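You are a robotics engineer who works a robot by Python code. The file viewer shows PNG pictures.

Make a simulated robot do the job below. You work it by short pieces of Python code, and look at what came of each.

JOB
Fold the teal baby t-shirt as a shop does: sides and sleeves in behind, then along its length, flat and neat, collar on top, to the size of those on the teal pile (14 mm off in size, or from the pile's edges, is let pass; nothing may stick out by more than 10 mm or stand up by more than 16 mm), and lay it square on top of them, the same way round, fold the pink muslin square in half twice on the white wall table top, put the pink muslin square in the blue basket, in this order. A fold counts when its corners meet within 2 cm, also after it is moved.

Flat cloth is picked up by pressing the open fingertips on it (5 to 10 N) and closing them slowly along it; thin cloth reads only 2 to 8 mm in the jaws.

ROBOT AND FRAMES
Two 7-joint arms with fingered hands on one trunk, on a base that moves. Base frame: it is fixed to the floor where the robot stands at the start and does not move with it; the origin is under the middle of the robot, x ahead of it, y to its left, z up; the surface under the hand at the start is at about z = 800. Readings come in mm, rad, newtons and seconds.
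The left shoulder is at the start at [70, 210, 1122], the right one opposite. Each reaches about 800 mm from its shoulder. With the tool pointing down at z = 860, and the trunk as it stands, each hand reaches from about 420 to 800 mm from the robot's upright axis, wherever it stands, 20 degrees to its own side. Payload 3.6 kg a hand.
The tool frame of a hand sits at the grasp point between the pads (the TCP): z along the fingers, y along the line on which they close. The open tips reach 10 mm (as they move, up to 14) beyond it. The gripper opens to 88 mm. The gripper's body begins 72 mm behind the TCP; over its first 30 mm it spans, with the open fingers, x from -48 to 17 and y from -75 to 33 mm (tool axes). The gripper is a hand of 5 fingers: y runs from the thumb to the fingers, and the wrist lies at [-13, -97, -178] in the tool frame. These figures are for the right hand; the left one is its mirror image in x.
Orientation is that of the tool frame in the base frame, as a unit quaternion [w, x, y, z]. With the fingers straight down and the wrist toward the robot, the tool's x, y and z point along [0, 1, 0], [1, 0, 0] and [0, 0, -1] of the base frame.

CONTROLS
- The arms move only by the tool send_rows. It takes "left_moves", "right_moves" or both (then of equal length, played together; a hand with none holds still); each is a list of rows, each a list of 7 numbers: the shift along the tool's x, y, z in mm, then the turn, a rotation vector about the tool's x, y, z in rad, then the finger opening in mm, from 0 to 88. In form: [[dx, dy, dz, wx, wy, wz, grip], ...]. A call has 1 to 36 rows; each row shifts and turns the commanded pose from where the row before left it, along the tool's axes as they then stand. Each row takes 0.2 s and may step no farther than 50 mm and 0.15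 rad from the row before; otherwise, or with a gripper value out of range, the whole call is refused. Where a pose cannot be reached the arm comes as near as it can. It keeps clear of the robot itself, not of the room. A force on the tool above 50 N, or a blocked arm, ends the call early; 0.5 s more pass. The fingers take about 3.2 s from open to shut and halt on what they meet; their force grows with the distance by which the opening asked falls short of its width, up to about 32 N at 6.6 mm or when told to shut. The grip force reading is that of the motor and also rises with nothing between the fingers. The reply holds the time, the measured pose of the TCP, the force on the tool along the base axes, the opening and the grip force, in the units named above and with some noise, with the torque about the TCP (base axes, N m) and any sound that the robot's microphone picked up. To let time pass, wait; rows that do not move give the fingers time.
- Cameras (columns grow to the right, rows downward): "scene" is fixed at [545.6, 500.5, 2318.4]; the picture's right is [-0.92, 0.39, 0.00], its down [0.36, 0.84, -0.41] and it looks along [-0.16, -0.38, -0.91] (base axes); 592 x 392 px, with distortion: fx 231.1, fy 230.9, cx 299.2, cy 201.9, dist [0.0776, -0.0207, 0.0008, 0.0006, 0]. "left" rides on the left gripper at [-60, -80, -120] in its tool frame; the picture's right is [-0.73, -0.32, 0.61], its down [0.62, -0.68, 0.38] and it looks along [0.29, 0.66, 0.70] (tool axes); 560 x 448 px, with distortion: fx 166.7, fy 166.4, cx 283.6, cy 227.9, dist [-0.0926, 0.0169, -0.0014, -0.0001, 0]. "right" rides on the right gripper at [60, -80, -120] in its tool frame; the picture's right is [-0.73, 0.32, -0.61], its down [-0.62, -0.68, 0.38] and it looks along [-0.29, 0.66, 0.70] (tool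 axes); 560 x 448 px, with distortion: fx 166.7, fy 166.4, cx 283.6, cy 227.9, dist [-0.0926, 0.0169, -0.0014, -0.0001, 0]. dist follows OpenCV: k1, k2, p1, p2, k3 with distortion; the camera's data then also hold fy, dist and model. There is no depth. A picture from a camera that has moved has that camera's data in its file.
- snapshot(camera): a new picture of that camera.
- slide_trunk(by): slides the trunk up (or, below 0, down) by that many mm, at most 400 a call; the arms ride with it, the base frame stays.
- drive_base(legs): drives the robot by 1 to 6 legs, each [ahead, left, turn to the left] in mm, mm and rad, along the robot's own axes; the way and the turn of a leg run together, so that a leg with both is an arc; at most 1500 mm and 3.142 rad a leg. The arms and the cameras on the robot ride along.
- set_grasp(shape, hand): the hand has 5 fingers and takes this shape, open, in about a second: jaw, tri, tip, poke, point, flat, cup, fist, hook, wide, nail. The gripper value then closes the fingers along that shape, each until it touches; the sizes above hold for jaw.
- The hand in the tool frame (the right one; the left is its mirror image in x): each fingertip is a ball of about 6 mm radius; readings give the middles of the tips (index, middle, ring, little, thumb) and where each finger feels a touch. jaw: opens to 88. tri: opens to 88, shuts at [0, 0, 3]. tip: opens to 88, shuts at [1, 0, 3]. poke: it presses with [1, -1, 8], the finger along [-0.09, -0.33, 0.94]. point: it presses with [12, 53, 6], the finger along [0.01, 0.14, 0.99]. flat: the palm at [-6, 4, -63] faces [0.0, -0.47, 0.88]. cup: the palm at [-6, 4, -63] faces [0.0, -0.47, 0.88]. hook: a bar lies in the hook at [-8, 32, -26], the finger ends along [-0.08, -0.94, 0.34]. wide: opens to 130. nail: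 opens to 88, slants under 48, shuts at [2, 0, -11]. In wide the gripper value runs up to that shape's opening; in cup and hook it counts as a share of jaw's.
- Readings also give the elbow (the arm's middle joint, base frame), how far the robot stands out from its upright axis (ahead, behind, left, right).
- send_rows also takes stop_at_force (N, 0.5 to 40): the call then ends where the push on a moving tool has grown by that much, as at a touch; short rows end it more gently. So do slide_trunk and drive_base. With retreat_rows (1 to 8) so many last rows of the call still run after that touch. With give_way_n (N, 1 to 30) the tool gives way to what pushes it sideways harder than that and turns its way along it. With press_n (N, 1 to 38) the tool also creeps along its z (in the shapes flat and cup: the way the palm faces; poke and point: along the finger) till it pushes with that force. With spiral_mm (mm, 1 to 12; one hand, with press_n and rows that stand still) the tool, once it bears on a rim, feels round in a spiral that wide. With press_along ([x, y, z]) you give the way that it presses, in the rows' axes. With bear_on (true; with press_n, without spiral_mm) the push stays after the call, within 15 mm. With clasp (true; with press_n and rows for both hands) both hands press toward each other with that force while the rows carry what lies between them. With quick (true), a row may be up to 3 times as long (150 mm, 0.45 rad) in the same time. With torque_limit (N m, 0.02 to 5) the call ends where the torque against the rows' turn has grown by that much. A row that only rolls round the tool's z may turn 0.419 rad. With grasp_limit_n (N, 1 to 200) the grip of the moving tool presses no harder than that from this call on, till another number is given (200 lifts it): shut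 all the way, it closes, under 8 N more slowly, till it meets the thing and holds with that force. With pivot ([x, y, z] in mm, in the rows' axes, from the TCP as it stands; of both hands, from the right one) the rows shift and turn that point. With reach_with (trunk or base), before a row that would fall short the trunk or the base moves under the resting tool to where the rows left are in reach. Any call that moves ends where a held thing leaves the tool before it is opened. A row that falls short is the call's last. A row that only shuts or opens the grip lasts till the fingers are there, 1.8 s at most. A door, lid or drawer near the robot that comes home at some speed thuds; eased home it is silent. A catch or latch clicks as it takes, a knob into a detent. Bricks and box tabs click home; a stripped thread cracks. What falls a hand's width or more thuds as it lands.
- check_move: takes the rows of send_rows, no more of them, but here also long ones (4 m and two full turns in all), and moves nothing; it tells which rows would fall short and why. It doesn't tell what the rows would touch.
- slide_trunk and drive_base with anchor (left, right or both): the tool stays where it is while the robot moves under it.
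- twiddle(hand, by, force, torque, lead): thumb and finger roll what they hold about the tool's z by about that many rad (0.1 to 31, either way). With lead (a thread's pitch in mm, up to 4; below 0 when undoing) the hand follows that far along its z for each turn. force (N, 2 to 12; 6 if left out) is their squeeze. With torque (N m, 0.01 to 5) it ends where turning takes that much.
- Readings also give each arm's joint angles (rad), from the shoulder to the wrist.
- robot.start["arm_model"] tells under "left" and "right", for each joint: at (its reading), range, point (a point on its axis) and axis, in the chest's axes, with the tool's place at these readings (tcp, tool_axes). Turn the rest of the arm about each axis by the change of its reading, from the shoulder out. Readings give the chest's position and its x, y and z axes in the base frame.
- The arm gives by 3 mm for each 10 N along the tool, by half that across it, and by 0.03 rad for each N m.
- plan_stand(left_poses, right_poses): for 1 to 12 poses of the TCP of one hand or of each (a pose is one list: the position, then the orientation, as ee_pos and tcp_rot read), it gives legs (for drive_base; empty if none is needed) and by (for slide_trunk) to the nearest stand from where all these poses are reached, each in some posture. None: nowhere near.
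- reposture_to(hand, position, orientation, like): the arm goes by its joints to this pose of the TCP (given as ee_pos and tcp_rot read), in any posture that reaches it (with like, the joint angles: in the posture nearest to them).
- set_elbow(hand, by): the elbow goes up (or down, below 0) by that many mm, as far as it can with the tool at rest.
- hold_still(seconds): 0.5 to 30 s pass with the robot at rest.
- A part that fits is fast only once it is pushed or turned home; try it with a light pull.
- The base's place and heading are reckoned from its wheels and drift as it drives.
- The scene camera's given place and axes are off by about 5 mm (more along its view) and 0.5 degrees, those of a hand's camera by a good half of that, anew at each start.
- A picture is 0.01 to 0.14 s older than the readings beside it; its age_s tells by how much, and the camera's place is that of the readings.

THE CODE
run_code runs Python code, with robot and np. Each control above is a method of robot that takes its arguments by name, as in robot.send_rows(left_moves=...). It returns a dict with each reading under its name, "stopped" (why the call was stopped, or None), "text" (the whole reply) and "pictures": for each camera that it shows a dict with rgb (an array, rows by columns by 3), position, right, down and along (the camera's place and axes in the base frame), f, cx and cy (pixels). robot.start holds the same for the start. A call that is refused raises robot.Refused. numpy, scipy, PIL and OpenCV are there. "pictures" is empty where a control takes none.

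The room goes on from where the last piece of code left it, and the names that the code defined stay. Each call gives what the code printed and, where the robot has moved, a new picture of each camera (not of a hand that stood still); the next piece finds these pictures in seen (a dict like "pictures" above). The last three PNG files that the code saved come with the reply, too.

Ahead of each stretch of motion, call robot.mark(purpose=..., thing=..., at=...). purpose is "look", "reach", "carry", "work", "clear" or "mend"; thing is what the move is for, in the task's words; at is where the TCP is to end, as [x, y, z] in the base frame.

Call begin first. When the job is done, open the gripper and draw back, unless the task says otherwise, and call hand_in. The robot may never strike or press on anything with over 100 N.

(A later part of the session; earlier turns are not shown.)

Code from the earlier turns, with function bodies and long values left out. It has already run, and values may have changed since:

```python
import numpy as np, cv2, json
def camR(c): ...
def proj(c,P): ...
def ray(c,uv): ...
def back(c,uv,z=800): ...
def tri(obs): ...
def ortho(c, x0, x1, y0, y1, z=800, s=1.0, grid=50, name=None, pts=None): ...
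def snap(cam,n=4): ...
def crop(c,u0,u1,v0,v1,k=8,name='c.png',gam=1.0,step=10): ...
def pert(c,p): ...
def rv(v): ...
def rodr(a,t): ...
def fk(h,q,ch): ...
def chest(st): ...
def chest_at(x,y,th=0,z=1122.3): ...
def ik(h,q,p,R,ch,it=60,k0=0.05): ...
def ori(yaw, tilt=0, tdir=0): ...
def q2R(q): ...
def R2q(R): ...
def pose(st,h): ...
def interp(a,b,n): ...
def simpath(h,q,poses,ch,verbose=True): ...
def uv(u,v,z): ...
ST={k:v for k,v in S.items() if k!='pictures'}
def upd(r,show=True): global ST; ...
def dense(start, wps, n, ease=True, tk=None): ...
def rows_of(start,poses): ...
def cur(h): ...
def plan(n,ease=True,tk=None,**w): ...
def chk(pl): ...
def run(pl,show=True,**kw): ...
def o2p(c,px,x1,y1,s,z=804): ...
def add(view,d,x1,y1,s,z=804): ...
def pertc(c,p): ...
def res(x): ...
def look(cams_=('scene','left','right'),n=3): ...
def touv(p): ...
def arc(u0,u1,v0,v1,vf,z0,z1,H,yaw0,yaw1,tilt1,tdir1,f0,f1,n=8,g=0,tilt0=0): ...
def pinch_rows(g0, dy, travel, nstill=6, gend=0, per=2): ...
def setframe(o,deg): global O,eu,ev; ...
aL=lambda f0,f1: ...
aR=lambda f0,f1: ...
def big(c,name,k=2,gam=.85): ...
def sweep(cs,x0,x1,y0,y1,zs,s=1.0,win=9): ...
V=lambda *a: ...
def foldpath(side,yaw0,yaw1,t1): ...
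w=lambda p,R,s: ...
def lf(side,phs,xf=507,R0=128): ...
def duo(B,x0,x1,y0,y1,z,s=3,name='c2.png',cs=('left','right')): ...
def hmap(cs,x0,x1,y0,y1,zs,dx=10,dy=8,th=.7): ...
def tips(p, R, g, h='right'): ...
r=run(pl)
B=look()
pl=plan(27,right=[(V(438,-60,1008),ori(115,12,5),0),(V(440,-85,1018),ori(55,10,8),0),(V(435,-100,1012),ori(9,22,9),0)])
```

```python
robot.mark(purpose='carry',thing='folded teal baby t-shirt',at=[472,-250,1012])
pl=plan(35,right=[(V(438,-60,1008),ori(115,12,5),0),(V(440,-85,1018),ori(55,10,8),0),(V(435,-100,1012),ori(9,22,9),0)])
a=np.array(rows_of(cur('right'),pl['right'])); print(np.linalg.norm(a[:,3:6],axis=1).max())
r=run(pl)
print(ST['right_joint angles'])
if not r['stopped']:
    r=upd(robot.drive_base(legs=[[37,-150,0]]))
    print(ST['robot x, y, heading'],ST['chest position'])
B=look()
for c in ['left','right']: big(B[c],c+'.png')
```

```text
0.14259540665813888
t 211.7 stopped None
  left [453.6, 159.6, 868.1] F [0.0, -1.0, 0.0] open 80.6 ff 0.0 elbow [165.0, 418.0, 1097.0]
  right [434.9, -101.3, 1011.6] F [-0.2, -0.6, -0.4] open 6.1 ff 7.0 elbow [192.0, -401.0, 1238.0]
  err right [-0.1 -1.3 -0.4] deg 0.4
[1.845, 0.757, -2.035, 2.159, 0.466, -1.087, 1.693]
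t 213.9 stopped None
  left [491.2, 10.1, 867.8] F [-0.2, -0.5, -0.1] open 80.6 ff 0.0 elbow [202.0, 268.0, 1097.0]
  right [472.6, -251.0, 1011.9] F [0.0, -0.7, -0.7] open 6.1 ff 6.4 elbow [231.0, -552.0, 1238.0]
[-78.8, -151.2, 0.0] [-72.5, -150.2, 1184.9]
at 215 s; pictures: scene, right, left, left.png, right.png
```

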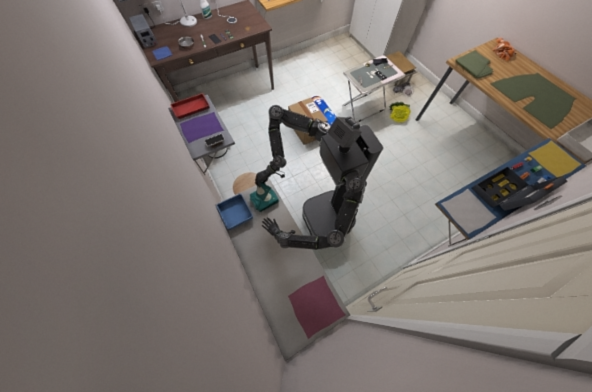

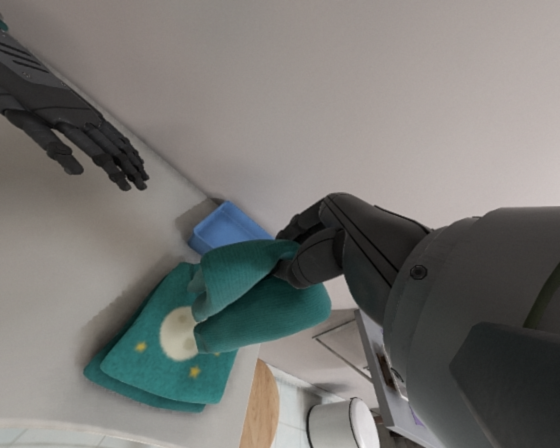

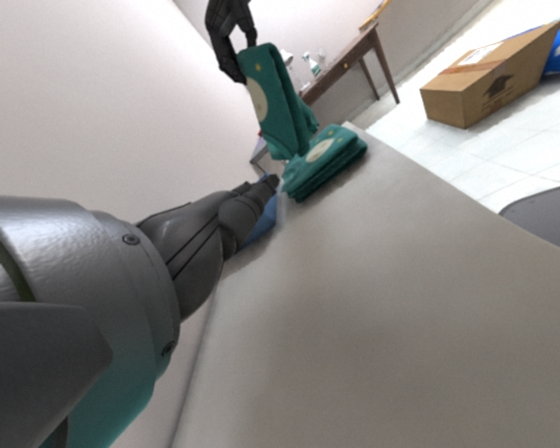

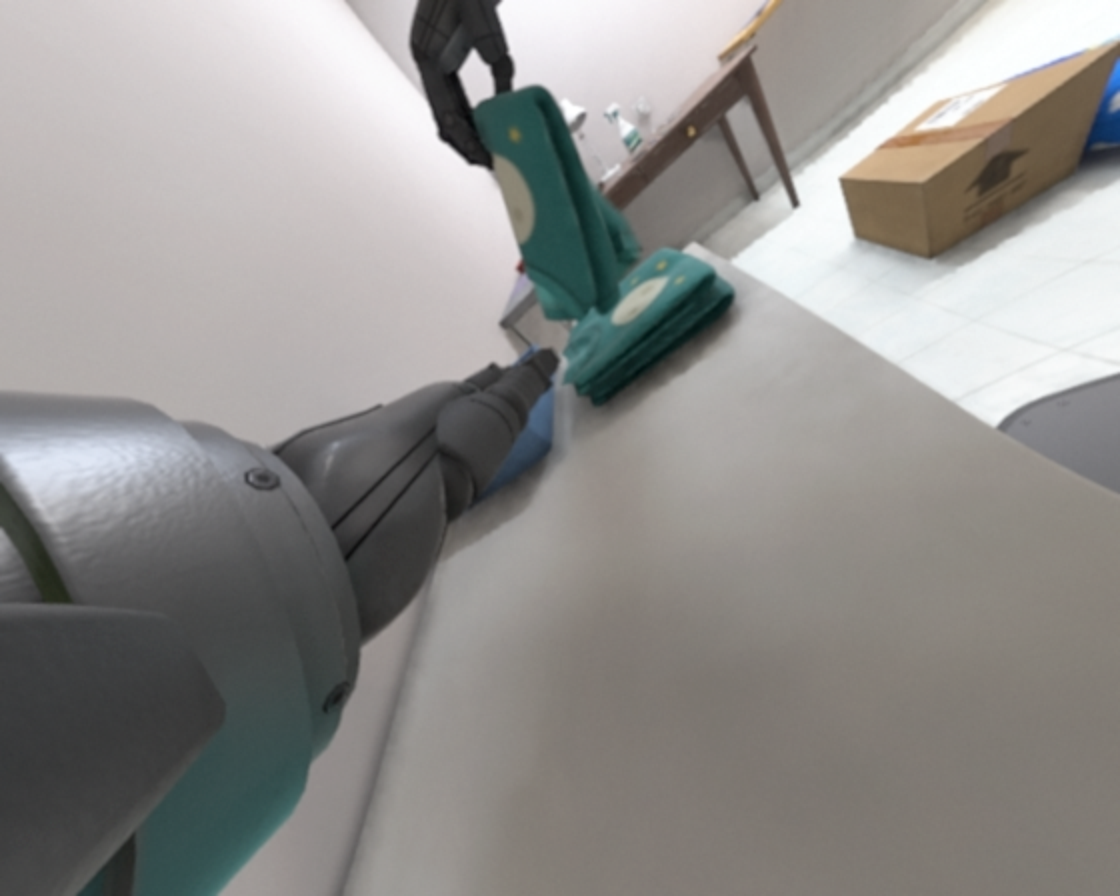

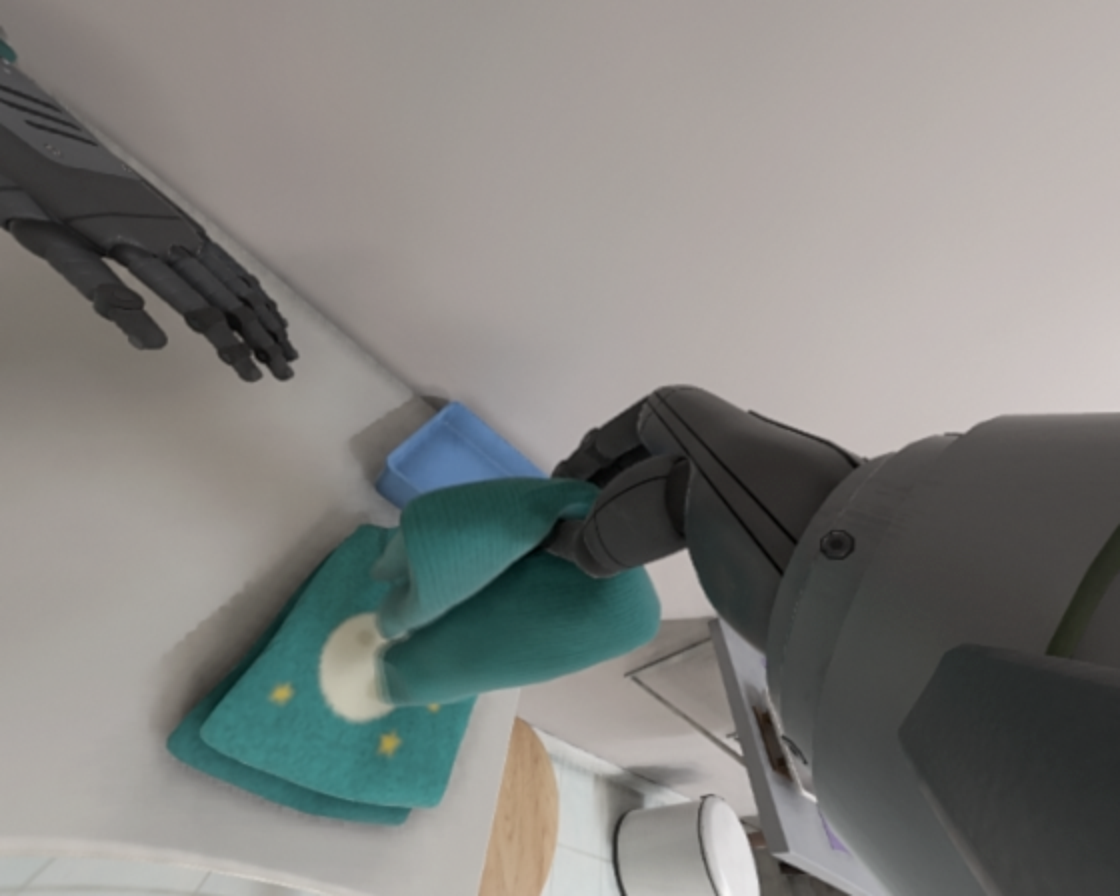

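```python
Bv=B
print(ST['right_fingertips'],ST['right_opening'],ST['right_finger_force'],[k for k in ST if 'touch' in k])
print(ST['text'][:1200])
print(B['right']['position'],B['left']['position'])
crop(B['left'],200,380,10,210,k=6,name='c1.png',gam=.7)
crop(B['right'],160,350,200,380,k=6,name='c2.png',gam=.7)
crop(B['scene'],230,300,160,230,k=14,name='c3.png',gam=.8)
```

```text
[[5.7, 8.5, 3.6], [-9.6, 10.2, 3.9], [-23.5, 3.7, 1.2], [-35.1, 5.2, -10.0], [-1.1, -7.2, 1.2]] 6.1 6.4 []
t: 213.9
left_ee_pos: [491.2, 10.1, 867.8]
left_tcp_rot: [0.13, 0.979, 0.158, 0.023]
left_contact_force: [-0.2, -0.5, -0.1]
left_ft_torque: [0.06, 0.01, 0.02]
left_opening: 80.6
left_finger_force: 0.0
left_shape: flat
left_fingertips: [[-10.1, 80.0, -21.3], [9.2, 88.7, -17.8], [27.2, 82.2, -20.9], [46.7, 63.3, -31.0], [-34.4, 48.0, -39.3]]
left_joint angles: [1.162, 0.834, -1.477, 1.37, 2.197, -0.735, -1.19]
left_elbow: [202.0, 268.0, 1097.0]
right_ee_pos: [472.6, -251.0, 1011.9]
right_tcp_rot: [0.122, 0.638, 0.746, 0.145]
right_contact_force: [0.0, -0.7, -0.7]
right_ft_torque: [0.07, -0.05, 0.05]
right_opening: 6.1
right_finger_force: 6.4
right_shape: jaw
right_fingertips: [[5.7, 8.5, 3.6], [-9.6, 10.2, 3.9], [-23.5, 3.7, 1.2], [-35.1, 5.2, -10.0], [-1.1, -7.2, 1.2]]
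right_joint angles: [1.845, 0.757, -2.035, 2.161, 0.466, -1.091, 1.695]
right_elbow: [231.0, -552.0, 1238.0]
trunk travel left (down, up): [-721.0, 219.0]
robot x, y, heading: [-78.8, -151.2, 0.0]
stands out: [640.0, 270.0, 480.0, 470.0]
chest position: [-72.5, -150.2, 1184.9]
chest axes: [[1.0, 0.0038, -0.003], [-0.0038, 1.0, -0.0008], [0.003, 0.0008, 1.0]]
[ 346.5 -211.3 1093.7] [402.   95.5 961.6]
at 215 s; pictures: c1.png, c2.png, c3.png
```

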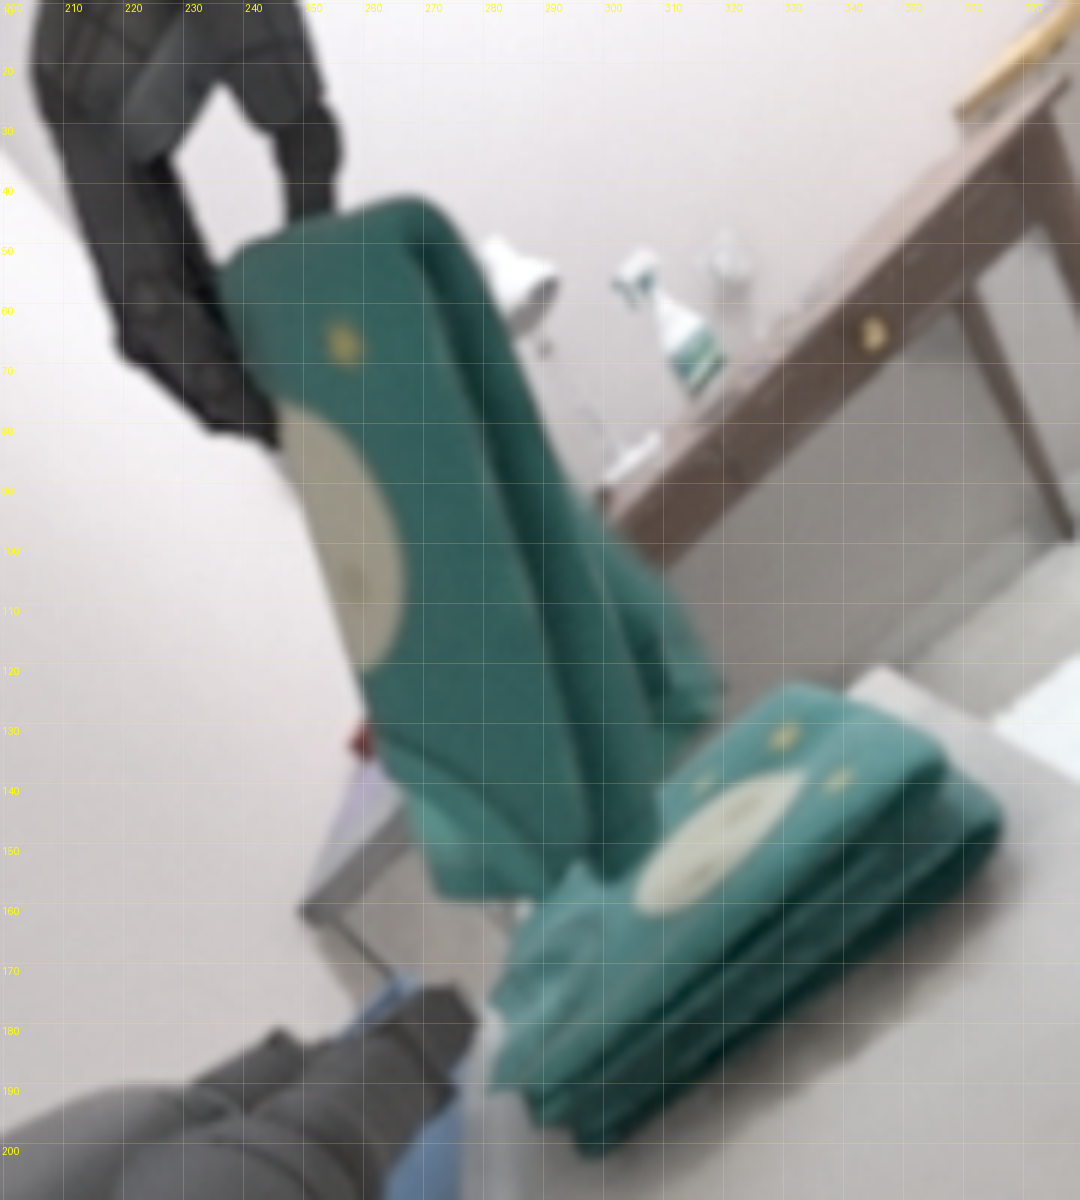

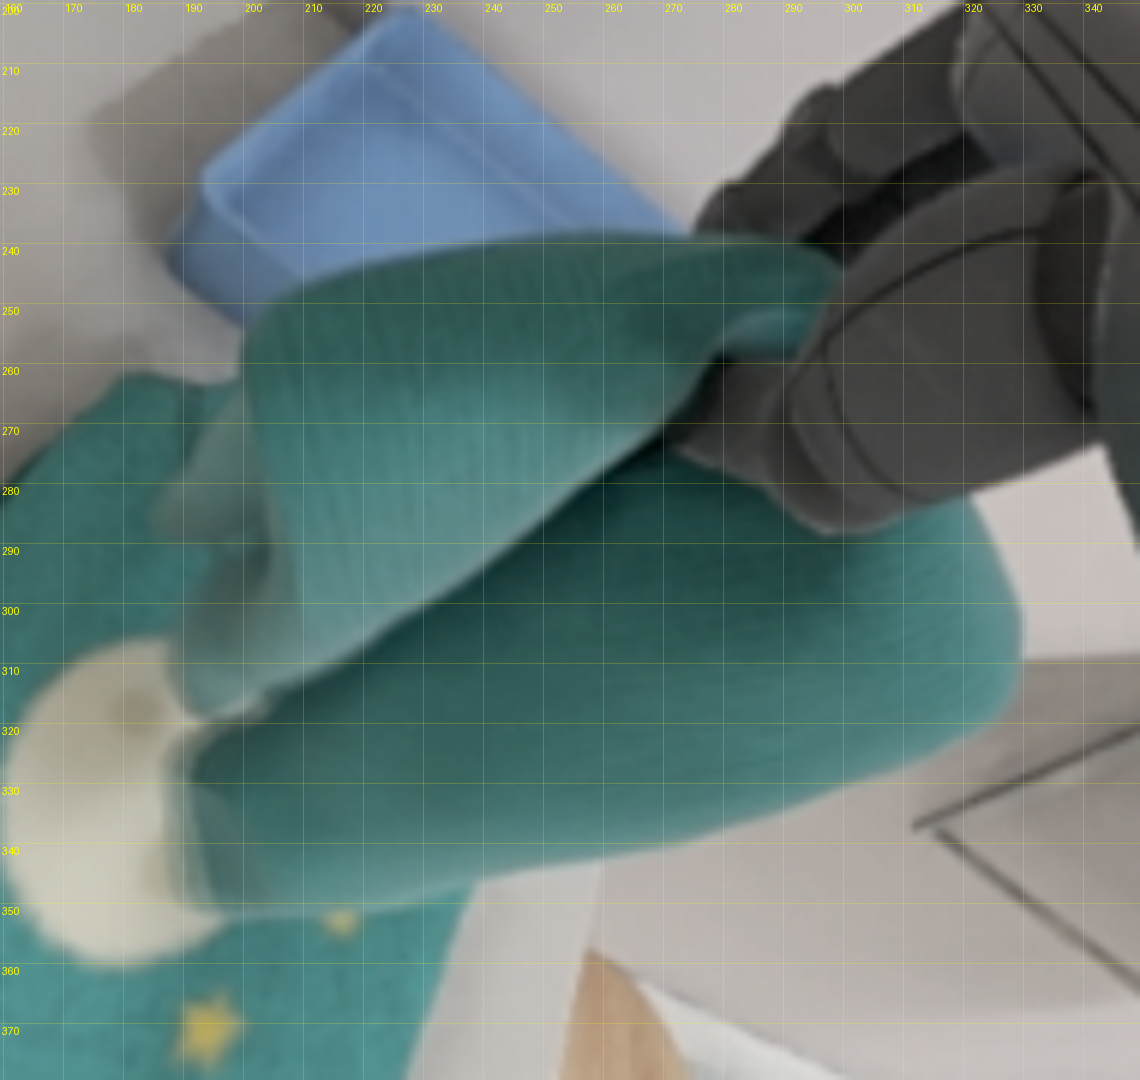

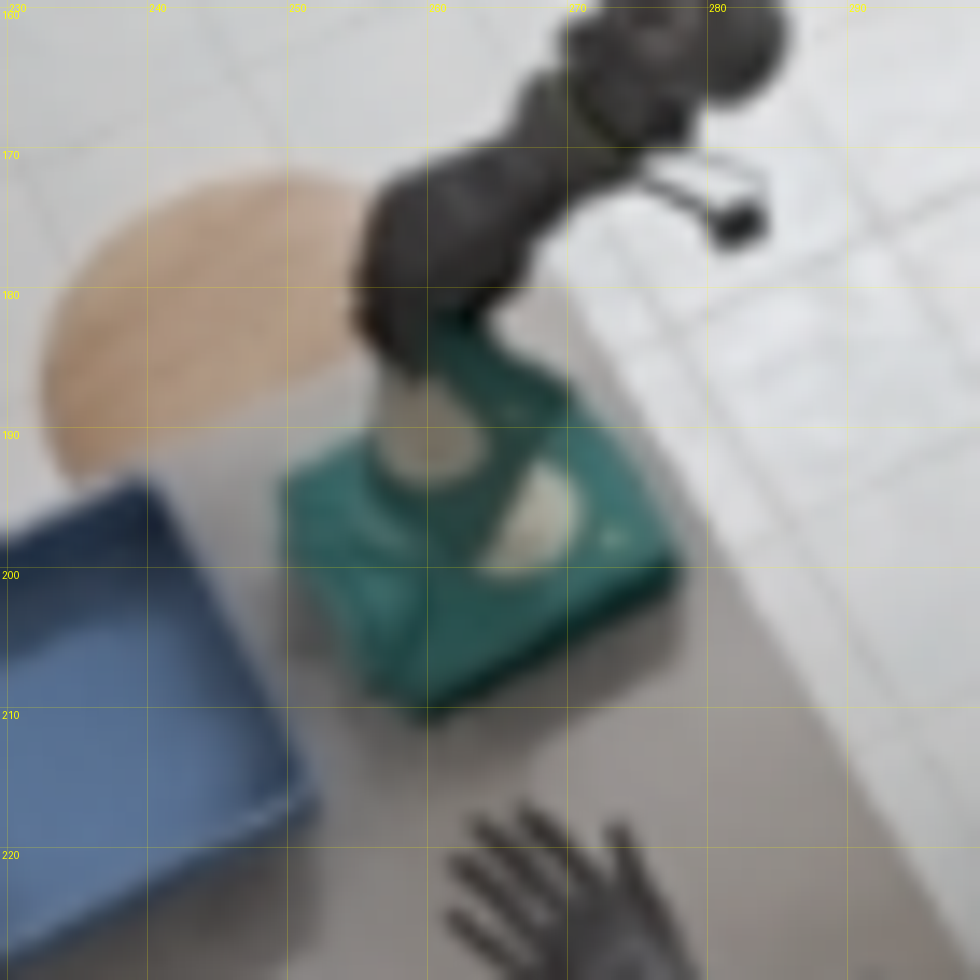

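```python
robot.mark(purpose='carry',thing='folded teal baby t-shirt',at=[468,-253,972])
pl=plan(10,right=[(V(468,-253,975),ori(9,60,9),0)])
chk(pl)
r=run(pl)
print(ST['right_joint angles'],ST['right_fingertips'])
B=look()
crop(B['left'],190,390,10,220,k=5,name='c1.png',gam=.7)
big(B['right'],'right.png')
crop(B['scene'],230,300,160,230,k=14,name='c3.png',gam=.8)
```

```text
right_moves max step 6.3 rot 0.113
every row is in reach
right fingertips at the last pose, as now bent (base frame): [[474.0, -246.0, 981.0], [478.0, -260.0, 982.0], [474.0, -275.0, 979.0], [468.0, -288.0, 984.0], [466.0, -254.0, 969.0]]
t 217.7 stopped None
  left [491.3, 9.6, 867.9] F [0.0, -0.5, -0.1] open 80.6 ff 0.1 elbow [202.0, 268.0, 1097.0]
  right [468.2, -253.4, 975.3] F [0.9, -1.0, 0.6] open 6.5 ff 7.1 elbow [216.0, -559.0, 1102.1]
  err right [ 0.2 -0.4  0.3] deg 0.2
[1.257, 0.791, -1.95, 2.112, -0.744, -1.381, 1.977] [[5.7, 8.5, 3.6], [-9.6, 10.2, 3.9], [-23.5, 3.7, 1.2], [-35.1, 5.2, -10.0], [-0.6, -6.2, 1.1]]
at 218 s; pictures: scene, right, c1.png, right.png, c3.png
```

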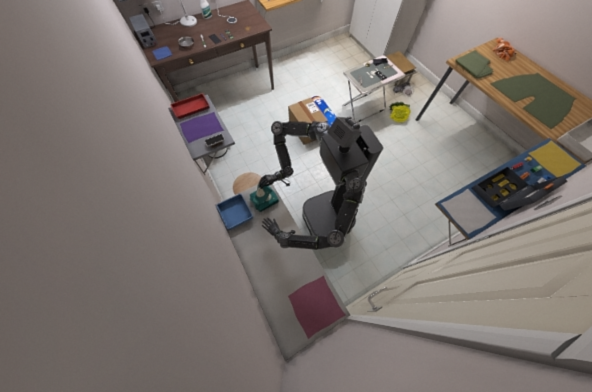

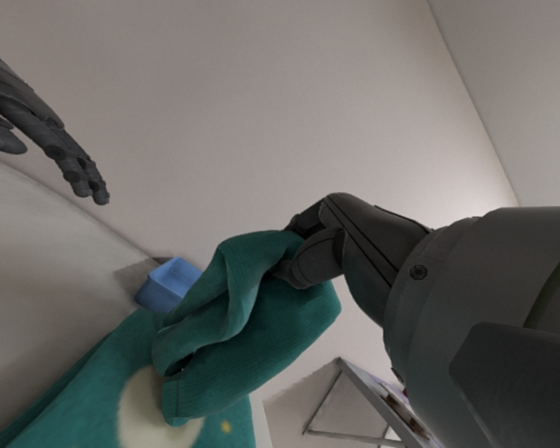

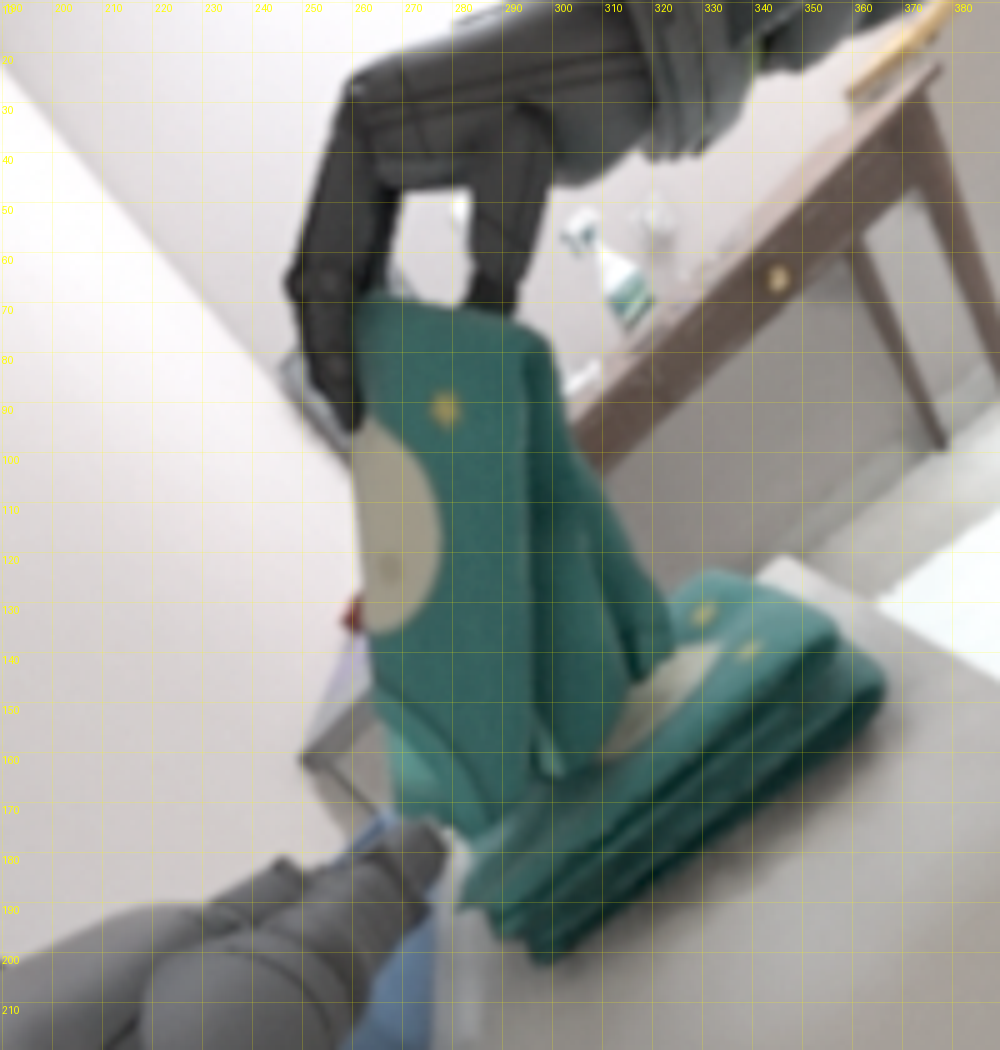

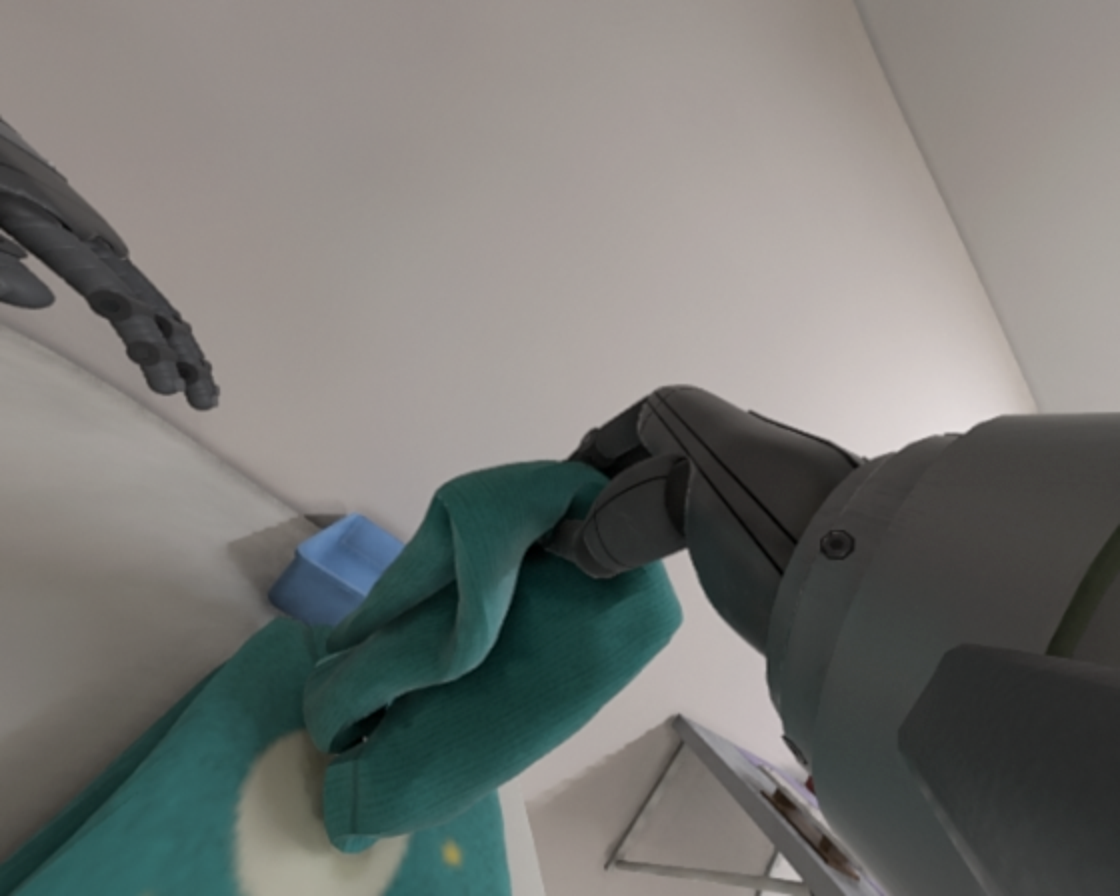

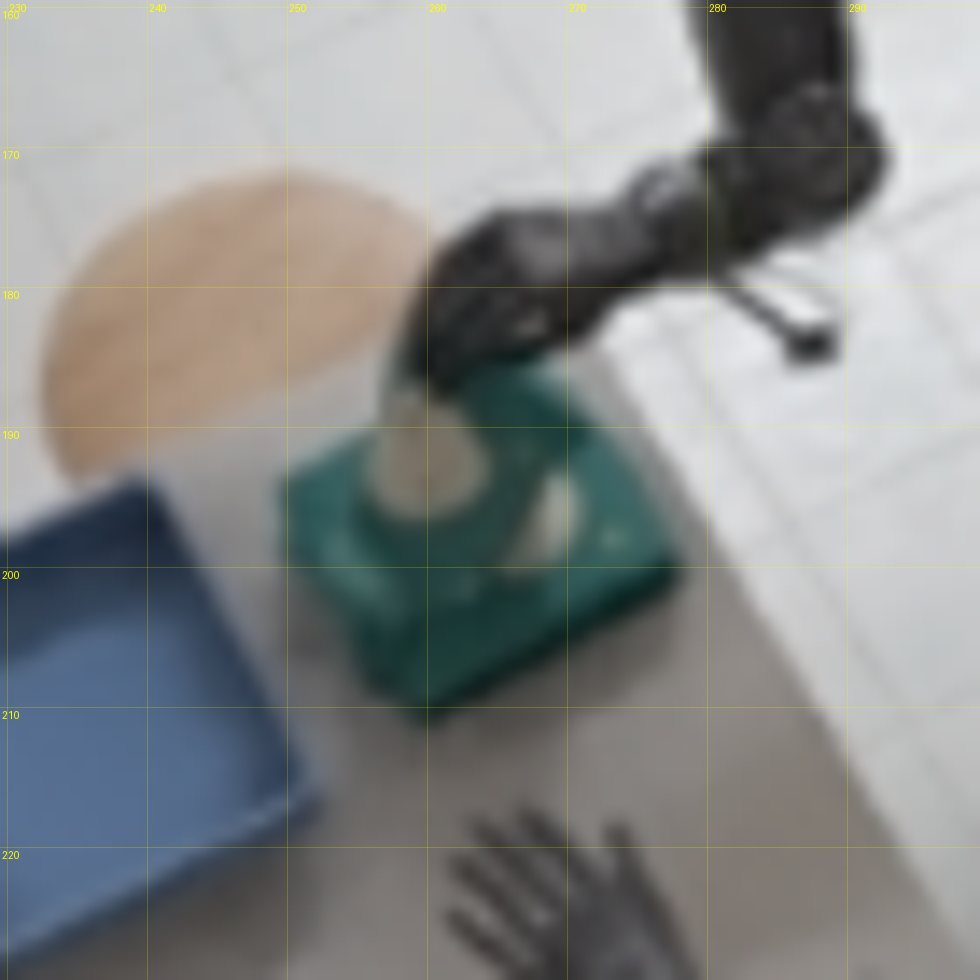

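```python
Bw=B
q0=np.array(ST['right_joint angles'])
def tl(t,yaw=9): return ori(yaw,t,yaw)
def laypath(t0):
    return [(V(540,-240,1005),tl(0)),(V(580,-232,995),tl(t0)),(V(575,-233,968),tl(t0)),(V(540,-239,962),tl(t0+3)),(V(490,-248,940),tl(t0+20)),(V(450,-255,900),tl(25)),(V(428,-259,865),tl(55)),(V(423,-260,853),tl(65)),(V(375,-268,850),tl(65))]
for t0 in [-20,-30,-40]:
  for bx in [-79,-40,0]:
    for by in [-151,-220]:
      for cz in [1185,1290,1390]:
        o=simpath('right',q0,laypath(t0),chest_at(bx,by,0,cz),verbose=False)
        print(t0,bx,by,cz,'err',[round(x[1]) for x in o],'marg',[round(x[2],2) for x in o])
```

```text
at64(0.02)]
-30 -79 -151 1185 err [0, 23, 1, 0, 0, 0, 0, 0, 0] marg [np.float64(0.26), np.float64(0.02), np.float64(0.02), np.float64(0.13), np.float64(0.36), np.float64(0.26), np.float64(0.29), np.float64(0.31), np.float64(0.28)]
-30 -79 -151 1290 err [0, 11, 9, 595, 1591, 1796, 1831, 1756, 1678] marg [np.float64(0.36), np.float64(0.11), np.float64(0.12), np.float64(0.02), np.float64(0.02), np.float64(0.02), np.float64(0.02), np.float64(0.02), np.float64(0.02)]
-30 -79 -151 1390 err [0, 34, 39, 780, 1735, 1885, 1861, 1779, 1833] marg [np.float64(0.52), np.float64(0.22), np.float64(0.02), np.float64(0.02), np.float64(0.02), np.float64(0.02), np.float64(0.02), np.float64(0.02), np.float64(0.02)]
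-30 -79 -220 1185 err [0, 20, 14, 0, 0, 0, 0, 0, 0] marg [np.float64(0.22), np.float64(0.02), np.float64(0.02), np.float64(0.09), np.float64(0.33), np.float64(0.12), np.float64(0.21), np.float64(0.29), np.float64(0.28)]
-30 -79 -220 1290 err [0, 28, 26, 262, 1563, 1824, 1845, 1781, 1661] marg [np.float64(0.3), np.float64(0.11), np.float64(0.13), np.float64(0.02), np.float64(0.02), np.float64(0.02), np.float64(0.02), np.float64(0.02), np.float64(0.02)]
-30 -79 -220 1390 err [0, 52, 55, 13, 0, 0, 0, 9, 199] marg [np.float64(0.45), np.float64(0.26), np.float64(0.08), np.float64(0.26), np.float64(0.46), np.float64(0.53), np.float64(0.33), np.float64(0.04), np.float64(0.02)]
-30 -40 -151 1185 err [0, 0, 0, 0, 0, 0, 0, 0, 0] marg [np.float64(0.21), np.float64(0.03), np.float64(0.09), np.float64(0.18), np.float64(0.35), np.float64(0.16), np.float64(0.23), np.float64(0.27), np.float64(0.25)]
-30 -40 -151 1290 err [0, 0, 0, 0, 0, 0, 0, 0, 0] marg [np.float64(0.29), np.float64(0.12), np.float64(0.18), np.float64(0.25), np.float64(0.38), np.float64(0.32), np.float64(0.33), np.float64(0.26), np.float64(0.22)]
-30 -40 -151 1390 err [0, 0, 0, 0, 0, 0, 0, 0, 0] marg [np.float64(0.44), np.float64(0.25), np.float64(0.19), np.float64(0.31), np.float64(0.46), np.float64(0.55), np.float64(0.33), np.float64(0.1), np.float64(0.06)]
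-30 -40 -220 1185 err [0, 1, 0, 0, 0, 7, 16, 0, 0] marg [np.float64(0.17), np.float64(0.02), np.float64(0.07), np.float64(0.17), np.float64(0.35), np.float64(0.02), np.float64(0.2), np.float64(0.3), np.float64(0.28)]
-30 -40 -220 1290 err [0, 0, 0, 0, 0, 0, 0, 0, 0] marg [np.float64(0.22), np.float64(0.1), np.float64(0.15), np.float64(0.21), np.float64(0.34), np.float64(0.17), np.float64(0.29), np.float64(0.24), np.float64(0.22)]
-30 -40 -220 1390 err [0, 14, 19, 0, 0, 0, 0, 0, 0] marg [np.float64(0.35), np.float64(0.1), np.float64(0.26), np.float64(0.29), np.float64(0.4), np.float64(0.43), np.float64(0.29), np.float64(0.07), np.float64(0.04)]
-30 0 -151 1185 err [0, 0, 0, 0, 0, 0, 0, 0, 0] marg [np.float64(0.16), np.float64(0.08), np.float64(0.14), np.float64(0.21), np.float64(0.32), np.float64(0.05), np.float64(0.19), np.float64(0.25), np.float64(0.22)]
-30 0 -151 1290 err [0, 0, 0, 0, 0, 0, 0, 0, 0] marg [np.float64(0.22), np.float64(0.15), np.float64(0.21), np.float64(0.26), np.float64(0.34), np.float64(0.23), np.float64(0.28), np.float64(0.22), np.float64(0.18)]
-30 0 -151 1390 err [0, 0, 0, 0, 0, 0, 0, 0, 0] marg [np.float64(0.35), np.float64(0.23), np.float64(0.28), np.float64(0.32), np.float64(0.41), np.float64(0.46), np.float64(0.28), np.float64(0.07), np.float64(0.03)]
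-30 0 -220 1185 err [0, 0, 0, 0, 0, 62, 47, 0, 0] marg [np.float64(0.13), np.float64(0.07), np.float64(0.13), np.float64(0.21), np.float64(0.32), np.float64(0.02), np.float64(0.25), np.float64(0.32), np.float64(0.29)]
-30 0 -220 1290 err [0, 0, 0, 0, 0, 0, 0, 0, 0] marg [np.float64(0.14), np.float64(0.13), np.float64(0.19), np.float64(0.25), np.float64(0.31), np.float64(0.07), np.float64(0.25), np.float64(0.22), np.float64(0.19)]
-30 0 -220 1390 err [0, 0, 0, 0, 0, 0, 0, 0, 0] marg [np.float64(0.25), np.float64(0.2), np.float64(0.26), np.float64(0.28), np.float64(0.35), np.float64(0.33), np.float64(0.25), np.float64(0.05), np.float64(0.02)]
-40 -79 -151 1185 err [0, 59, 37, 9, 0, 0, 0, 0, 0] marg [np.float64(0.26), np.float64(0.02), np.float64(0.02), np.float64(0.02), np.float64(0.36), np.float64(0.26), np.float64(0.28), np.float64(0.31), np.float64(0.28)]
-40 -79 -151 1290 err [0, 45, 45, 0, 0, 0, 0, 0, 0] marg [np.float64(0.36), np.float64(0.02), np.float64(0.02), np.float64(0.05), np.float64(0.33), np.float64(0.41), np.float64(0.4), np.float64(0.3), np.float64(0.26)]
-40 -79 -151 1390 err [0, 69, 72, 31, 1638, 1884, 1868, 1782, 1835] marg [np.float64(0.52), np.float64(0.02), np.float64(0.16), np.float64(0.02), np.float64(0.02), np.float64(0.02), np.float64(0.02), np.float64(0.02), np.float64(0.02)]
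-40 -79 -220 1185 err [0, 55, 50, 40, 0, 0, 0, 0, 0] marg [np.float64(0.22), np.float64(0.02), np.float64(0.02), np.float64(0.02), np.float64(0.31), np.float64(0.12), np.float64(0.2), np.float64(0.29), np.float64(0.28)]
-40 -79 -220 1290 err [0, 61, 62, 17, 1386, 1820, 1844, 1783, 1660] marg [np.float64(0.3), np.float64(0.02), np.float64(0.02), np.float64(0.06), np.float64(0.02), np.float64(0.02), np.float64(0.02), np.float64(0.02), np.float64(0.02)]
-40 -79 -220 1390 err [0, 85, 89, 46, 1488, 1903, 1888, 1781, 1835] marg [np.float64(0.45), np.float64(0.1), np.float64(0.14), np.float64(0.1), np.float64(0.02), np.float64(0.02), np.float64(0.02), np.float64(0.02), np.float64(0.02)]
-40 -40 -151 1185 err [0, 64, 25, 0, 0, 0, 0, 0, 0] marg [np.float64(0.21), np.float64(0.02), np.float64(0.02), np.float64(0.13), np.float64(0.4), np.float64(0.15), np.float64(0.22), np.float64(0.27), np.float64(0.25)]
-40 -40 -151 1290 err [0, 15, 7, 357, 1116, 1754, 1785, 1738, 1676] marg [np.float64(0.29), np.float64(0.02), np.float64(0.02), np.float64(0.02), np.float64(0.02), np.float64(0.02), np.float64(0.02), np.float64(0.02), np.float64(0.02)]
-40 -40 -151 1390 err [0, 31, 36, 420, 1631, 1868, 1857, 1770, 1822] marg [np.float64(0.44), np.float64(0.11), np.float64(0.04), np.float64(0.02), np.float64(0.02), np.float64(0.02), np.float64(0.02), np.float64(0.02), np.float64(0.02)]
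-40 -40 -220 1185 err [0, 76, 45, 0, 0, 7, 17, 0, 0] marg [np.float64(0.17), np.float64(0.02), np.float64(0.02), np.float64(0.05), np.float64(0.35), np.float64(0.02), np.float64(0.2), np.float64(0.29), np.float64(0.28)]
-40 -40 -220 1290 err [0, 24, 25, 0, 0, 0, 0, 0, 0] marg [np.float64(0.22), np.float64(0.02), np.float64(0.02), np.float64(0.08), np.float64(0.33), np.float64(0.17), np.float64(0.28), np.float64(0.24), np.float64(0.22)]
-40 -40 -220 1390 err [0, 49, 52, 12, 0, 0, 0, 0, 0] marg [np.float64(0.35), np.float64(0.1), np.float64(0.12), np.float64(0.19), np.float64(0.36), np.float64(0.43), np.float64(0.29), np.float64(0.07), np.float64(0.04)]
-40 0 -151 1185 err [0, 6, 0, 0, 0, 0, 0, 0, 0] marg [np.float64(0.16), np.float64(0.02), np.float64(0.04), np.float64(0.15), np.float64(0.35), np.float64(0.04), np.float64(0.19), np.float64(0.25), np.float64(0.22)]
-40 0 -151 1290 err [0, 0, 0, 0, 0, 0, 0, 0, 0] marg [np.float64(0.22), np.float64(0.03), np.float64(0.09), np.float64(0.18), np.float64(0.37), np.float64(0.22), np.float64(0.28), np.float64(0.22), np.float64(0.18)]
-40 0 -151 1390 err [0, 0, 0, 0, 0, 0, 0, 0, 0] marg [np.float64(0.35), np.float64(0.11), np.float64(0.16), np.float64(0.21), np.float64(0.4), np.float64(0.45), np.float64(0.27), np.float64(0.07), np.float64(0.03)]
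-40 0 -220 1185 err [0, 16, 2, 0, 0, 62, 49, 0, 0] marg [np.float64(0.13), np.float64(0.02), np.float64(0.02), np.float64(0.14), np.float64(0.37), np.float64(0.02), np.float64(0.24), np.float64(0.32), np.float64(0.29)]
-40 0 -220 1290 err [0, 3, 0, 0, 0, 0, 0, 0, 0] marg [np.float64(0.14), np.float64(0.02), np.float64(0.06), np.float64(0.16), np.float64(0.35), np.float64(0.06), np.float64(0.25), np.float64(0.22), np.float64(0.19)]
-40 0 -220 1390 err [0, 11, 18, 0, 0, 0, 0, 0, 0] marg [np.float64(0.25), np.float64(0.11), np.float64(0.15), np.float64(0.18), np.float64(0.35), np.float64(0.33), np.float64(0.24), np.float64(0.05), np.float64(0.02)]
at 218 s; pictures: none, as the robot has not moved
```

```python
robot.mark(purpose='mend',thing='folded teal baby t-shirt',at=[585,-232,995])
pl=plan(16,right=[(V(505,-241,1000),tl(-8),0)])
r=run(pl)
if not r['stopped']:
    r=upd(robot.slide_trunk(by=100,anchor='both'))
if not r['stopped']:
    r=upd(robot.drive_base(legs=[[64,0,0]]))
print(ST['robot x, y, heading'],ST['chest position'],ST['right_joint angles'])
pl=plan(8,right=[(V(585,-232,995),tl(-35),0)])
chk(pl)
```

```text
t 221.3 stopped None
  left [491.4, 9.9, 867.7] F [-0.2, -0.5, -0.1] open 80.6 ff 0.1 elbow [202.0, 268.0, 1097.0]
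  right [504.5, -240.6, 1000.0] F [-0.3, 0.0, -0.4] open 6.5 ff 7.2 elbow [265.0, -505.0, 1218.0]
  err right [-0.5  0.4  0. ] deg 0.2
t 223.3 stopped None
  left [491.1, 9.4, 867.3] F [0.3, -0.7, -0.1] open 80.6 ff 0.0 elbow [205.0, 231.9, 1141.0]
  right [505.0, -241.1, 999.3] F [-0.5, -0.3, -0.1] open 6.5 ff 7.2 elbow [271.0, -497.0, 1269.0]
t 225.3 stopped None
  left [554.8, 10.5, 868.3] F [0.3, -0.9, -0.2] open 80.6 ff 0.0 elbow [269.0, 233.0, 1141.0]
  right [568.3, -240.5, 1000.7] F [-0.2, 0.2, -0.6] open 6.5 ff 7.1 elbow [336.0, -497.0, 1270.0]
[-12.8, -152.6, 0.004] [-8.6, -150.4, 1282.3] [1.552, 0.552, -1.831, 1.609, 1.072, -1.019, 1.101]
right_moves max step 4.1 rot 0.100
every row is in reach
right fingertips at the last pose, as now bent (base frame): [[591.0, -225.0, 987.0], [593.0, -240.0, 987.0], [593.0, -254.0, 992.0], [601.0, -265.0, 1000.0], [580.0, -234.0, 997.0]]
at 225 s; pictures: scene, right, left
```

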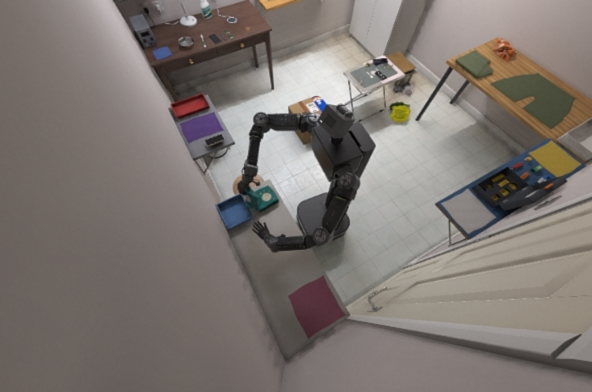

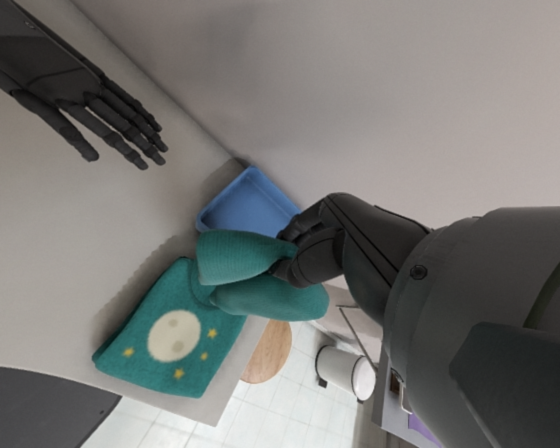

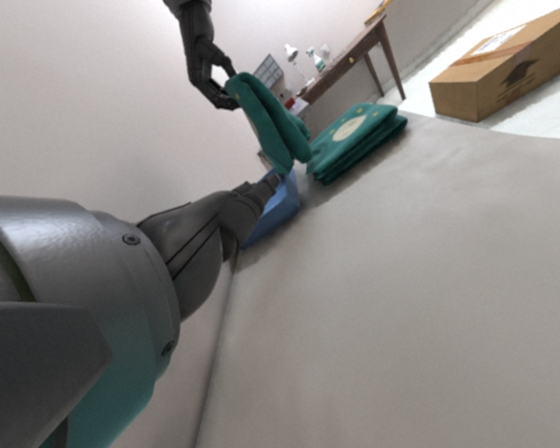

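```python
B0=look()
r=run(pl)
print(ST['right_joint angles'],ST['right_fingertips'],ST['chest position'])
B=look()
crop(B['left'],190,420,10,220,k=5,name='c1.png',gam=.7)
crop(B['right'],90,350,170,400,k=4,name='c2.png',gam=.7)
crop(B['scene'],225,295,160,230,k=14,name='c3.png',gam=.8)
print(B['right']['position'],B['left']['position'])
```

```text
t 228.9 stopped None
  left [555.9, 10.5, 867.5] F [0.5, -0.6, -0.5] open 80.6 ff 0.1 elbow [269.0, 233.0, 1141.0]
  right [586.4, -232.1, 994.7] F [0.4, 0.0, -0.2] open 6.5 ff 6.6 elbow [365.0, -395.0, 1260.0]
  err right [ 1.4 -0.1 -0.3] deg 0.3
[1.517, 0.208, -1.808, 0.88, 1.665, -1.314, 0.518] [[5.7, 8.5, 3.6], [-9.0, 9.1, 2.0], [-23.5, 3.7, 1.2], [-35.1, 5.2, -10.0], [-1.6, -7.6, 1.7]] [-6.9, -150.0, 1282.9]
[ 580.8 -172.  1138.4] [466.5  96.2 961.2]
at 230 s; pictures: scene, right, c1.png, c2.png, c3.png
```

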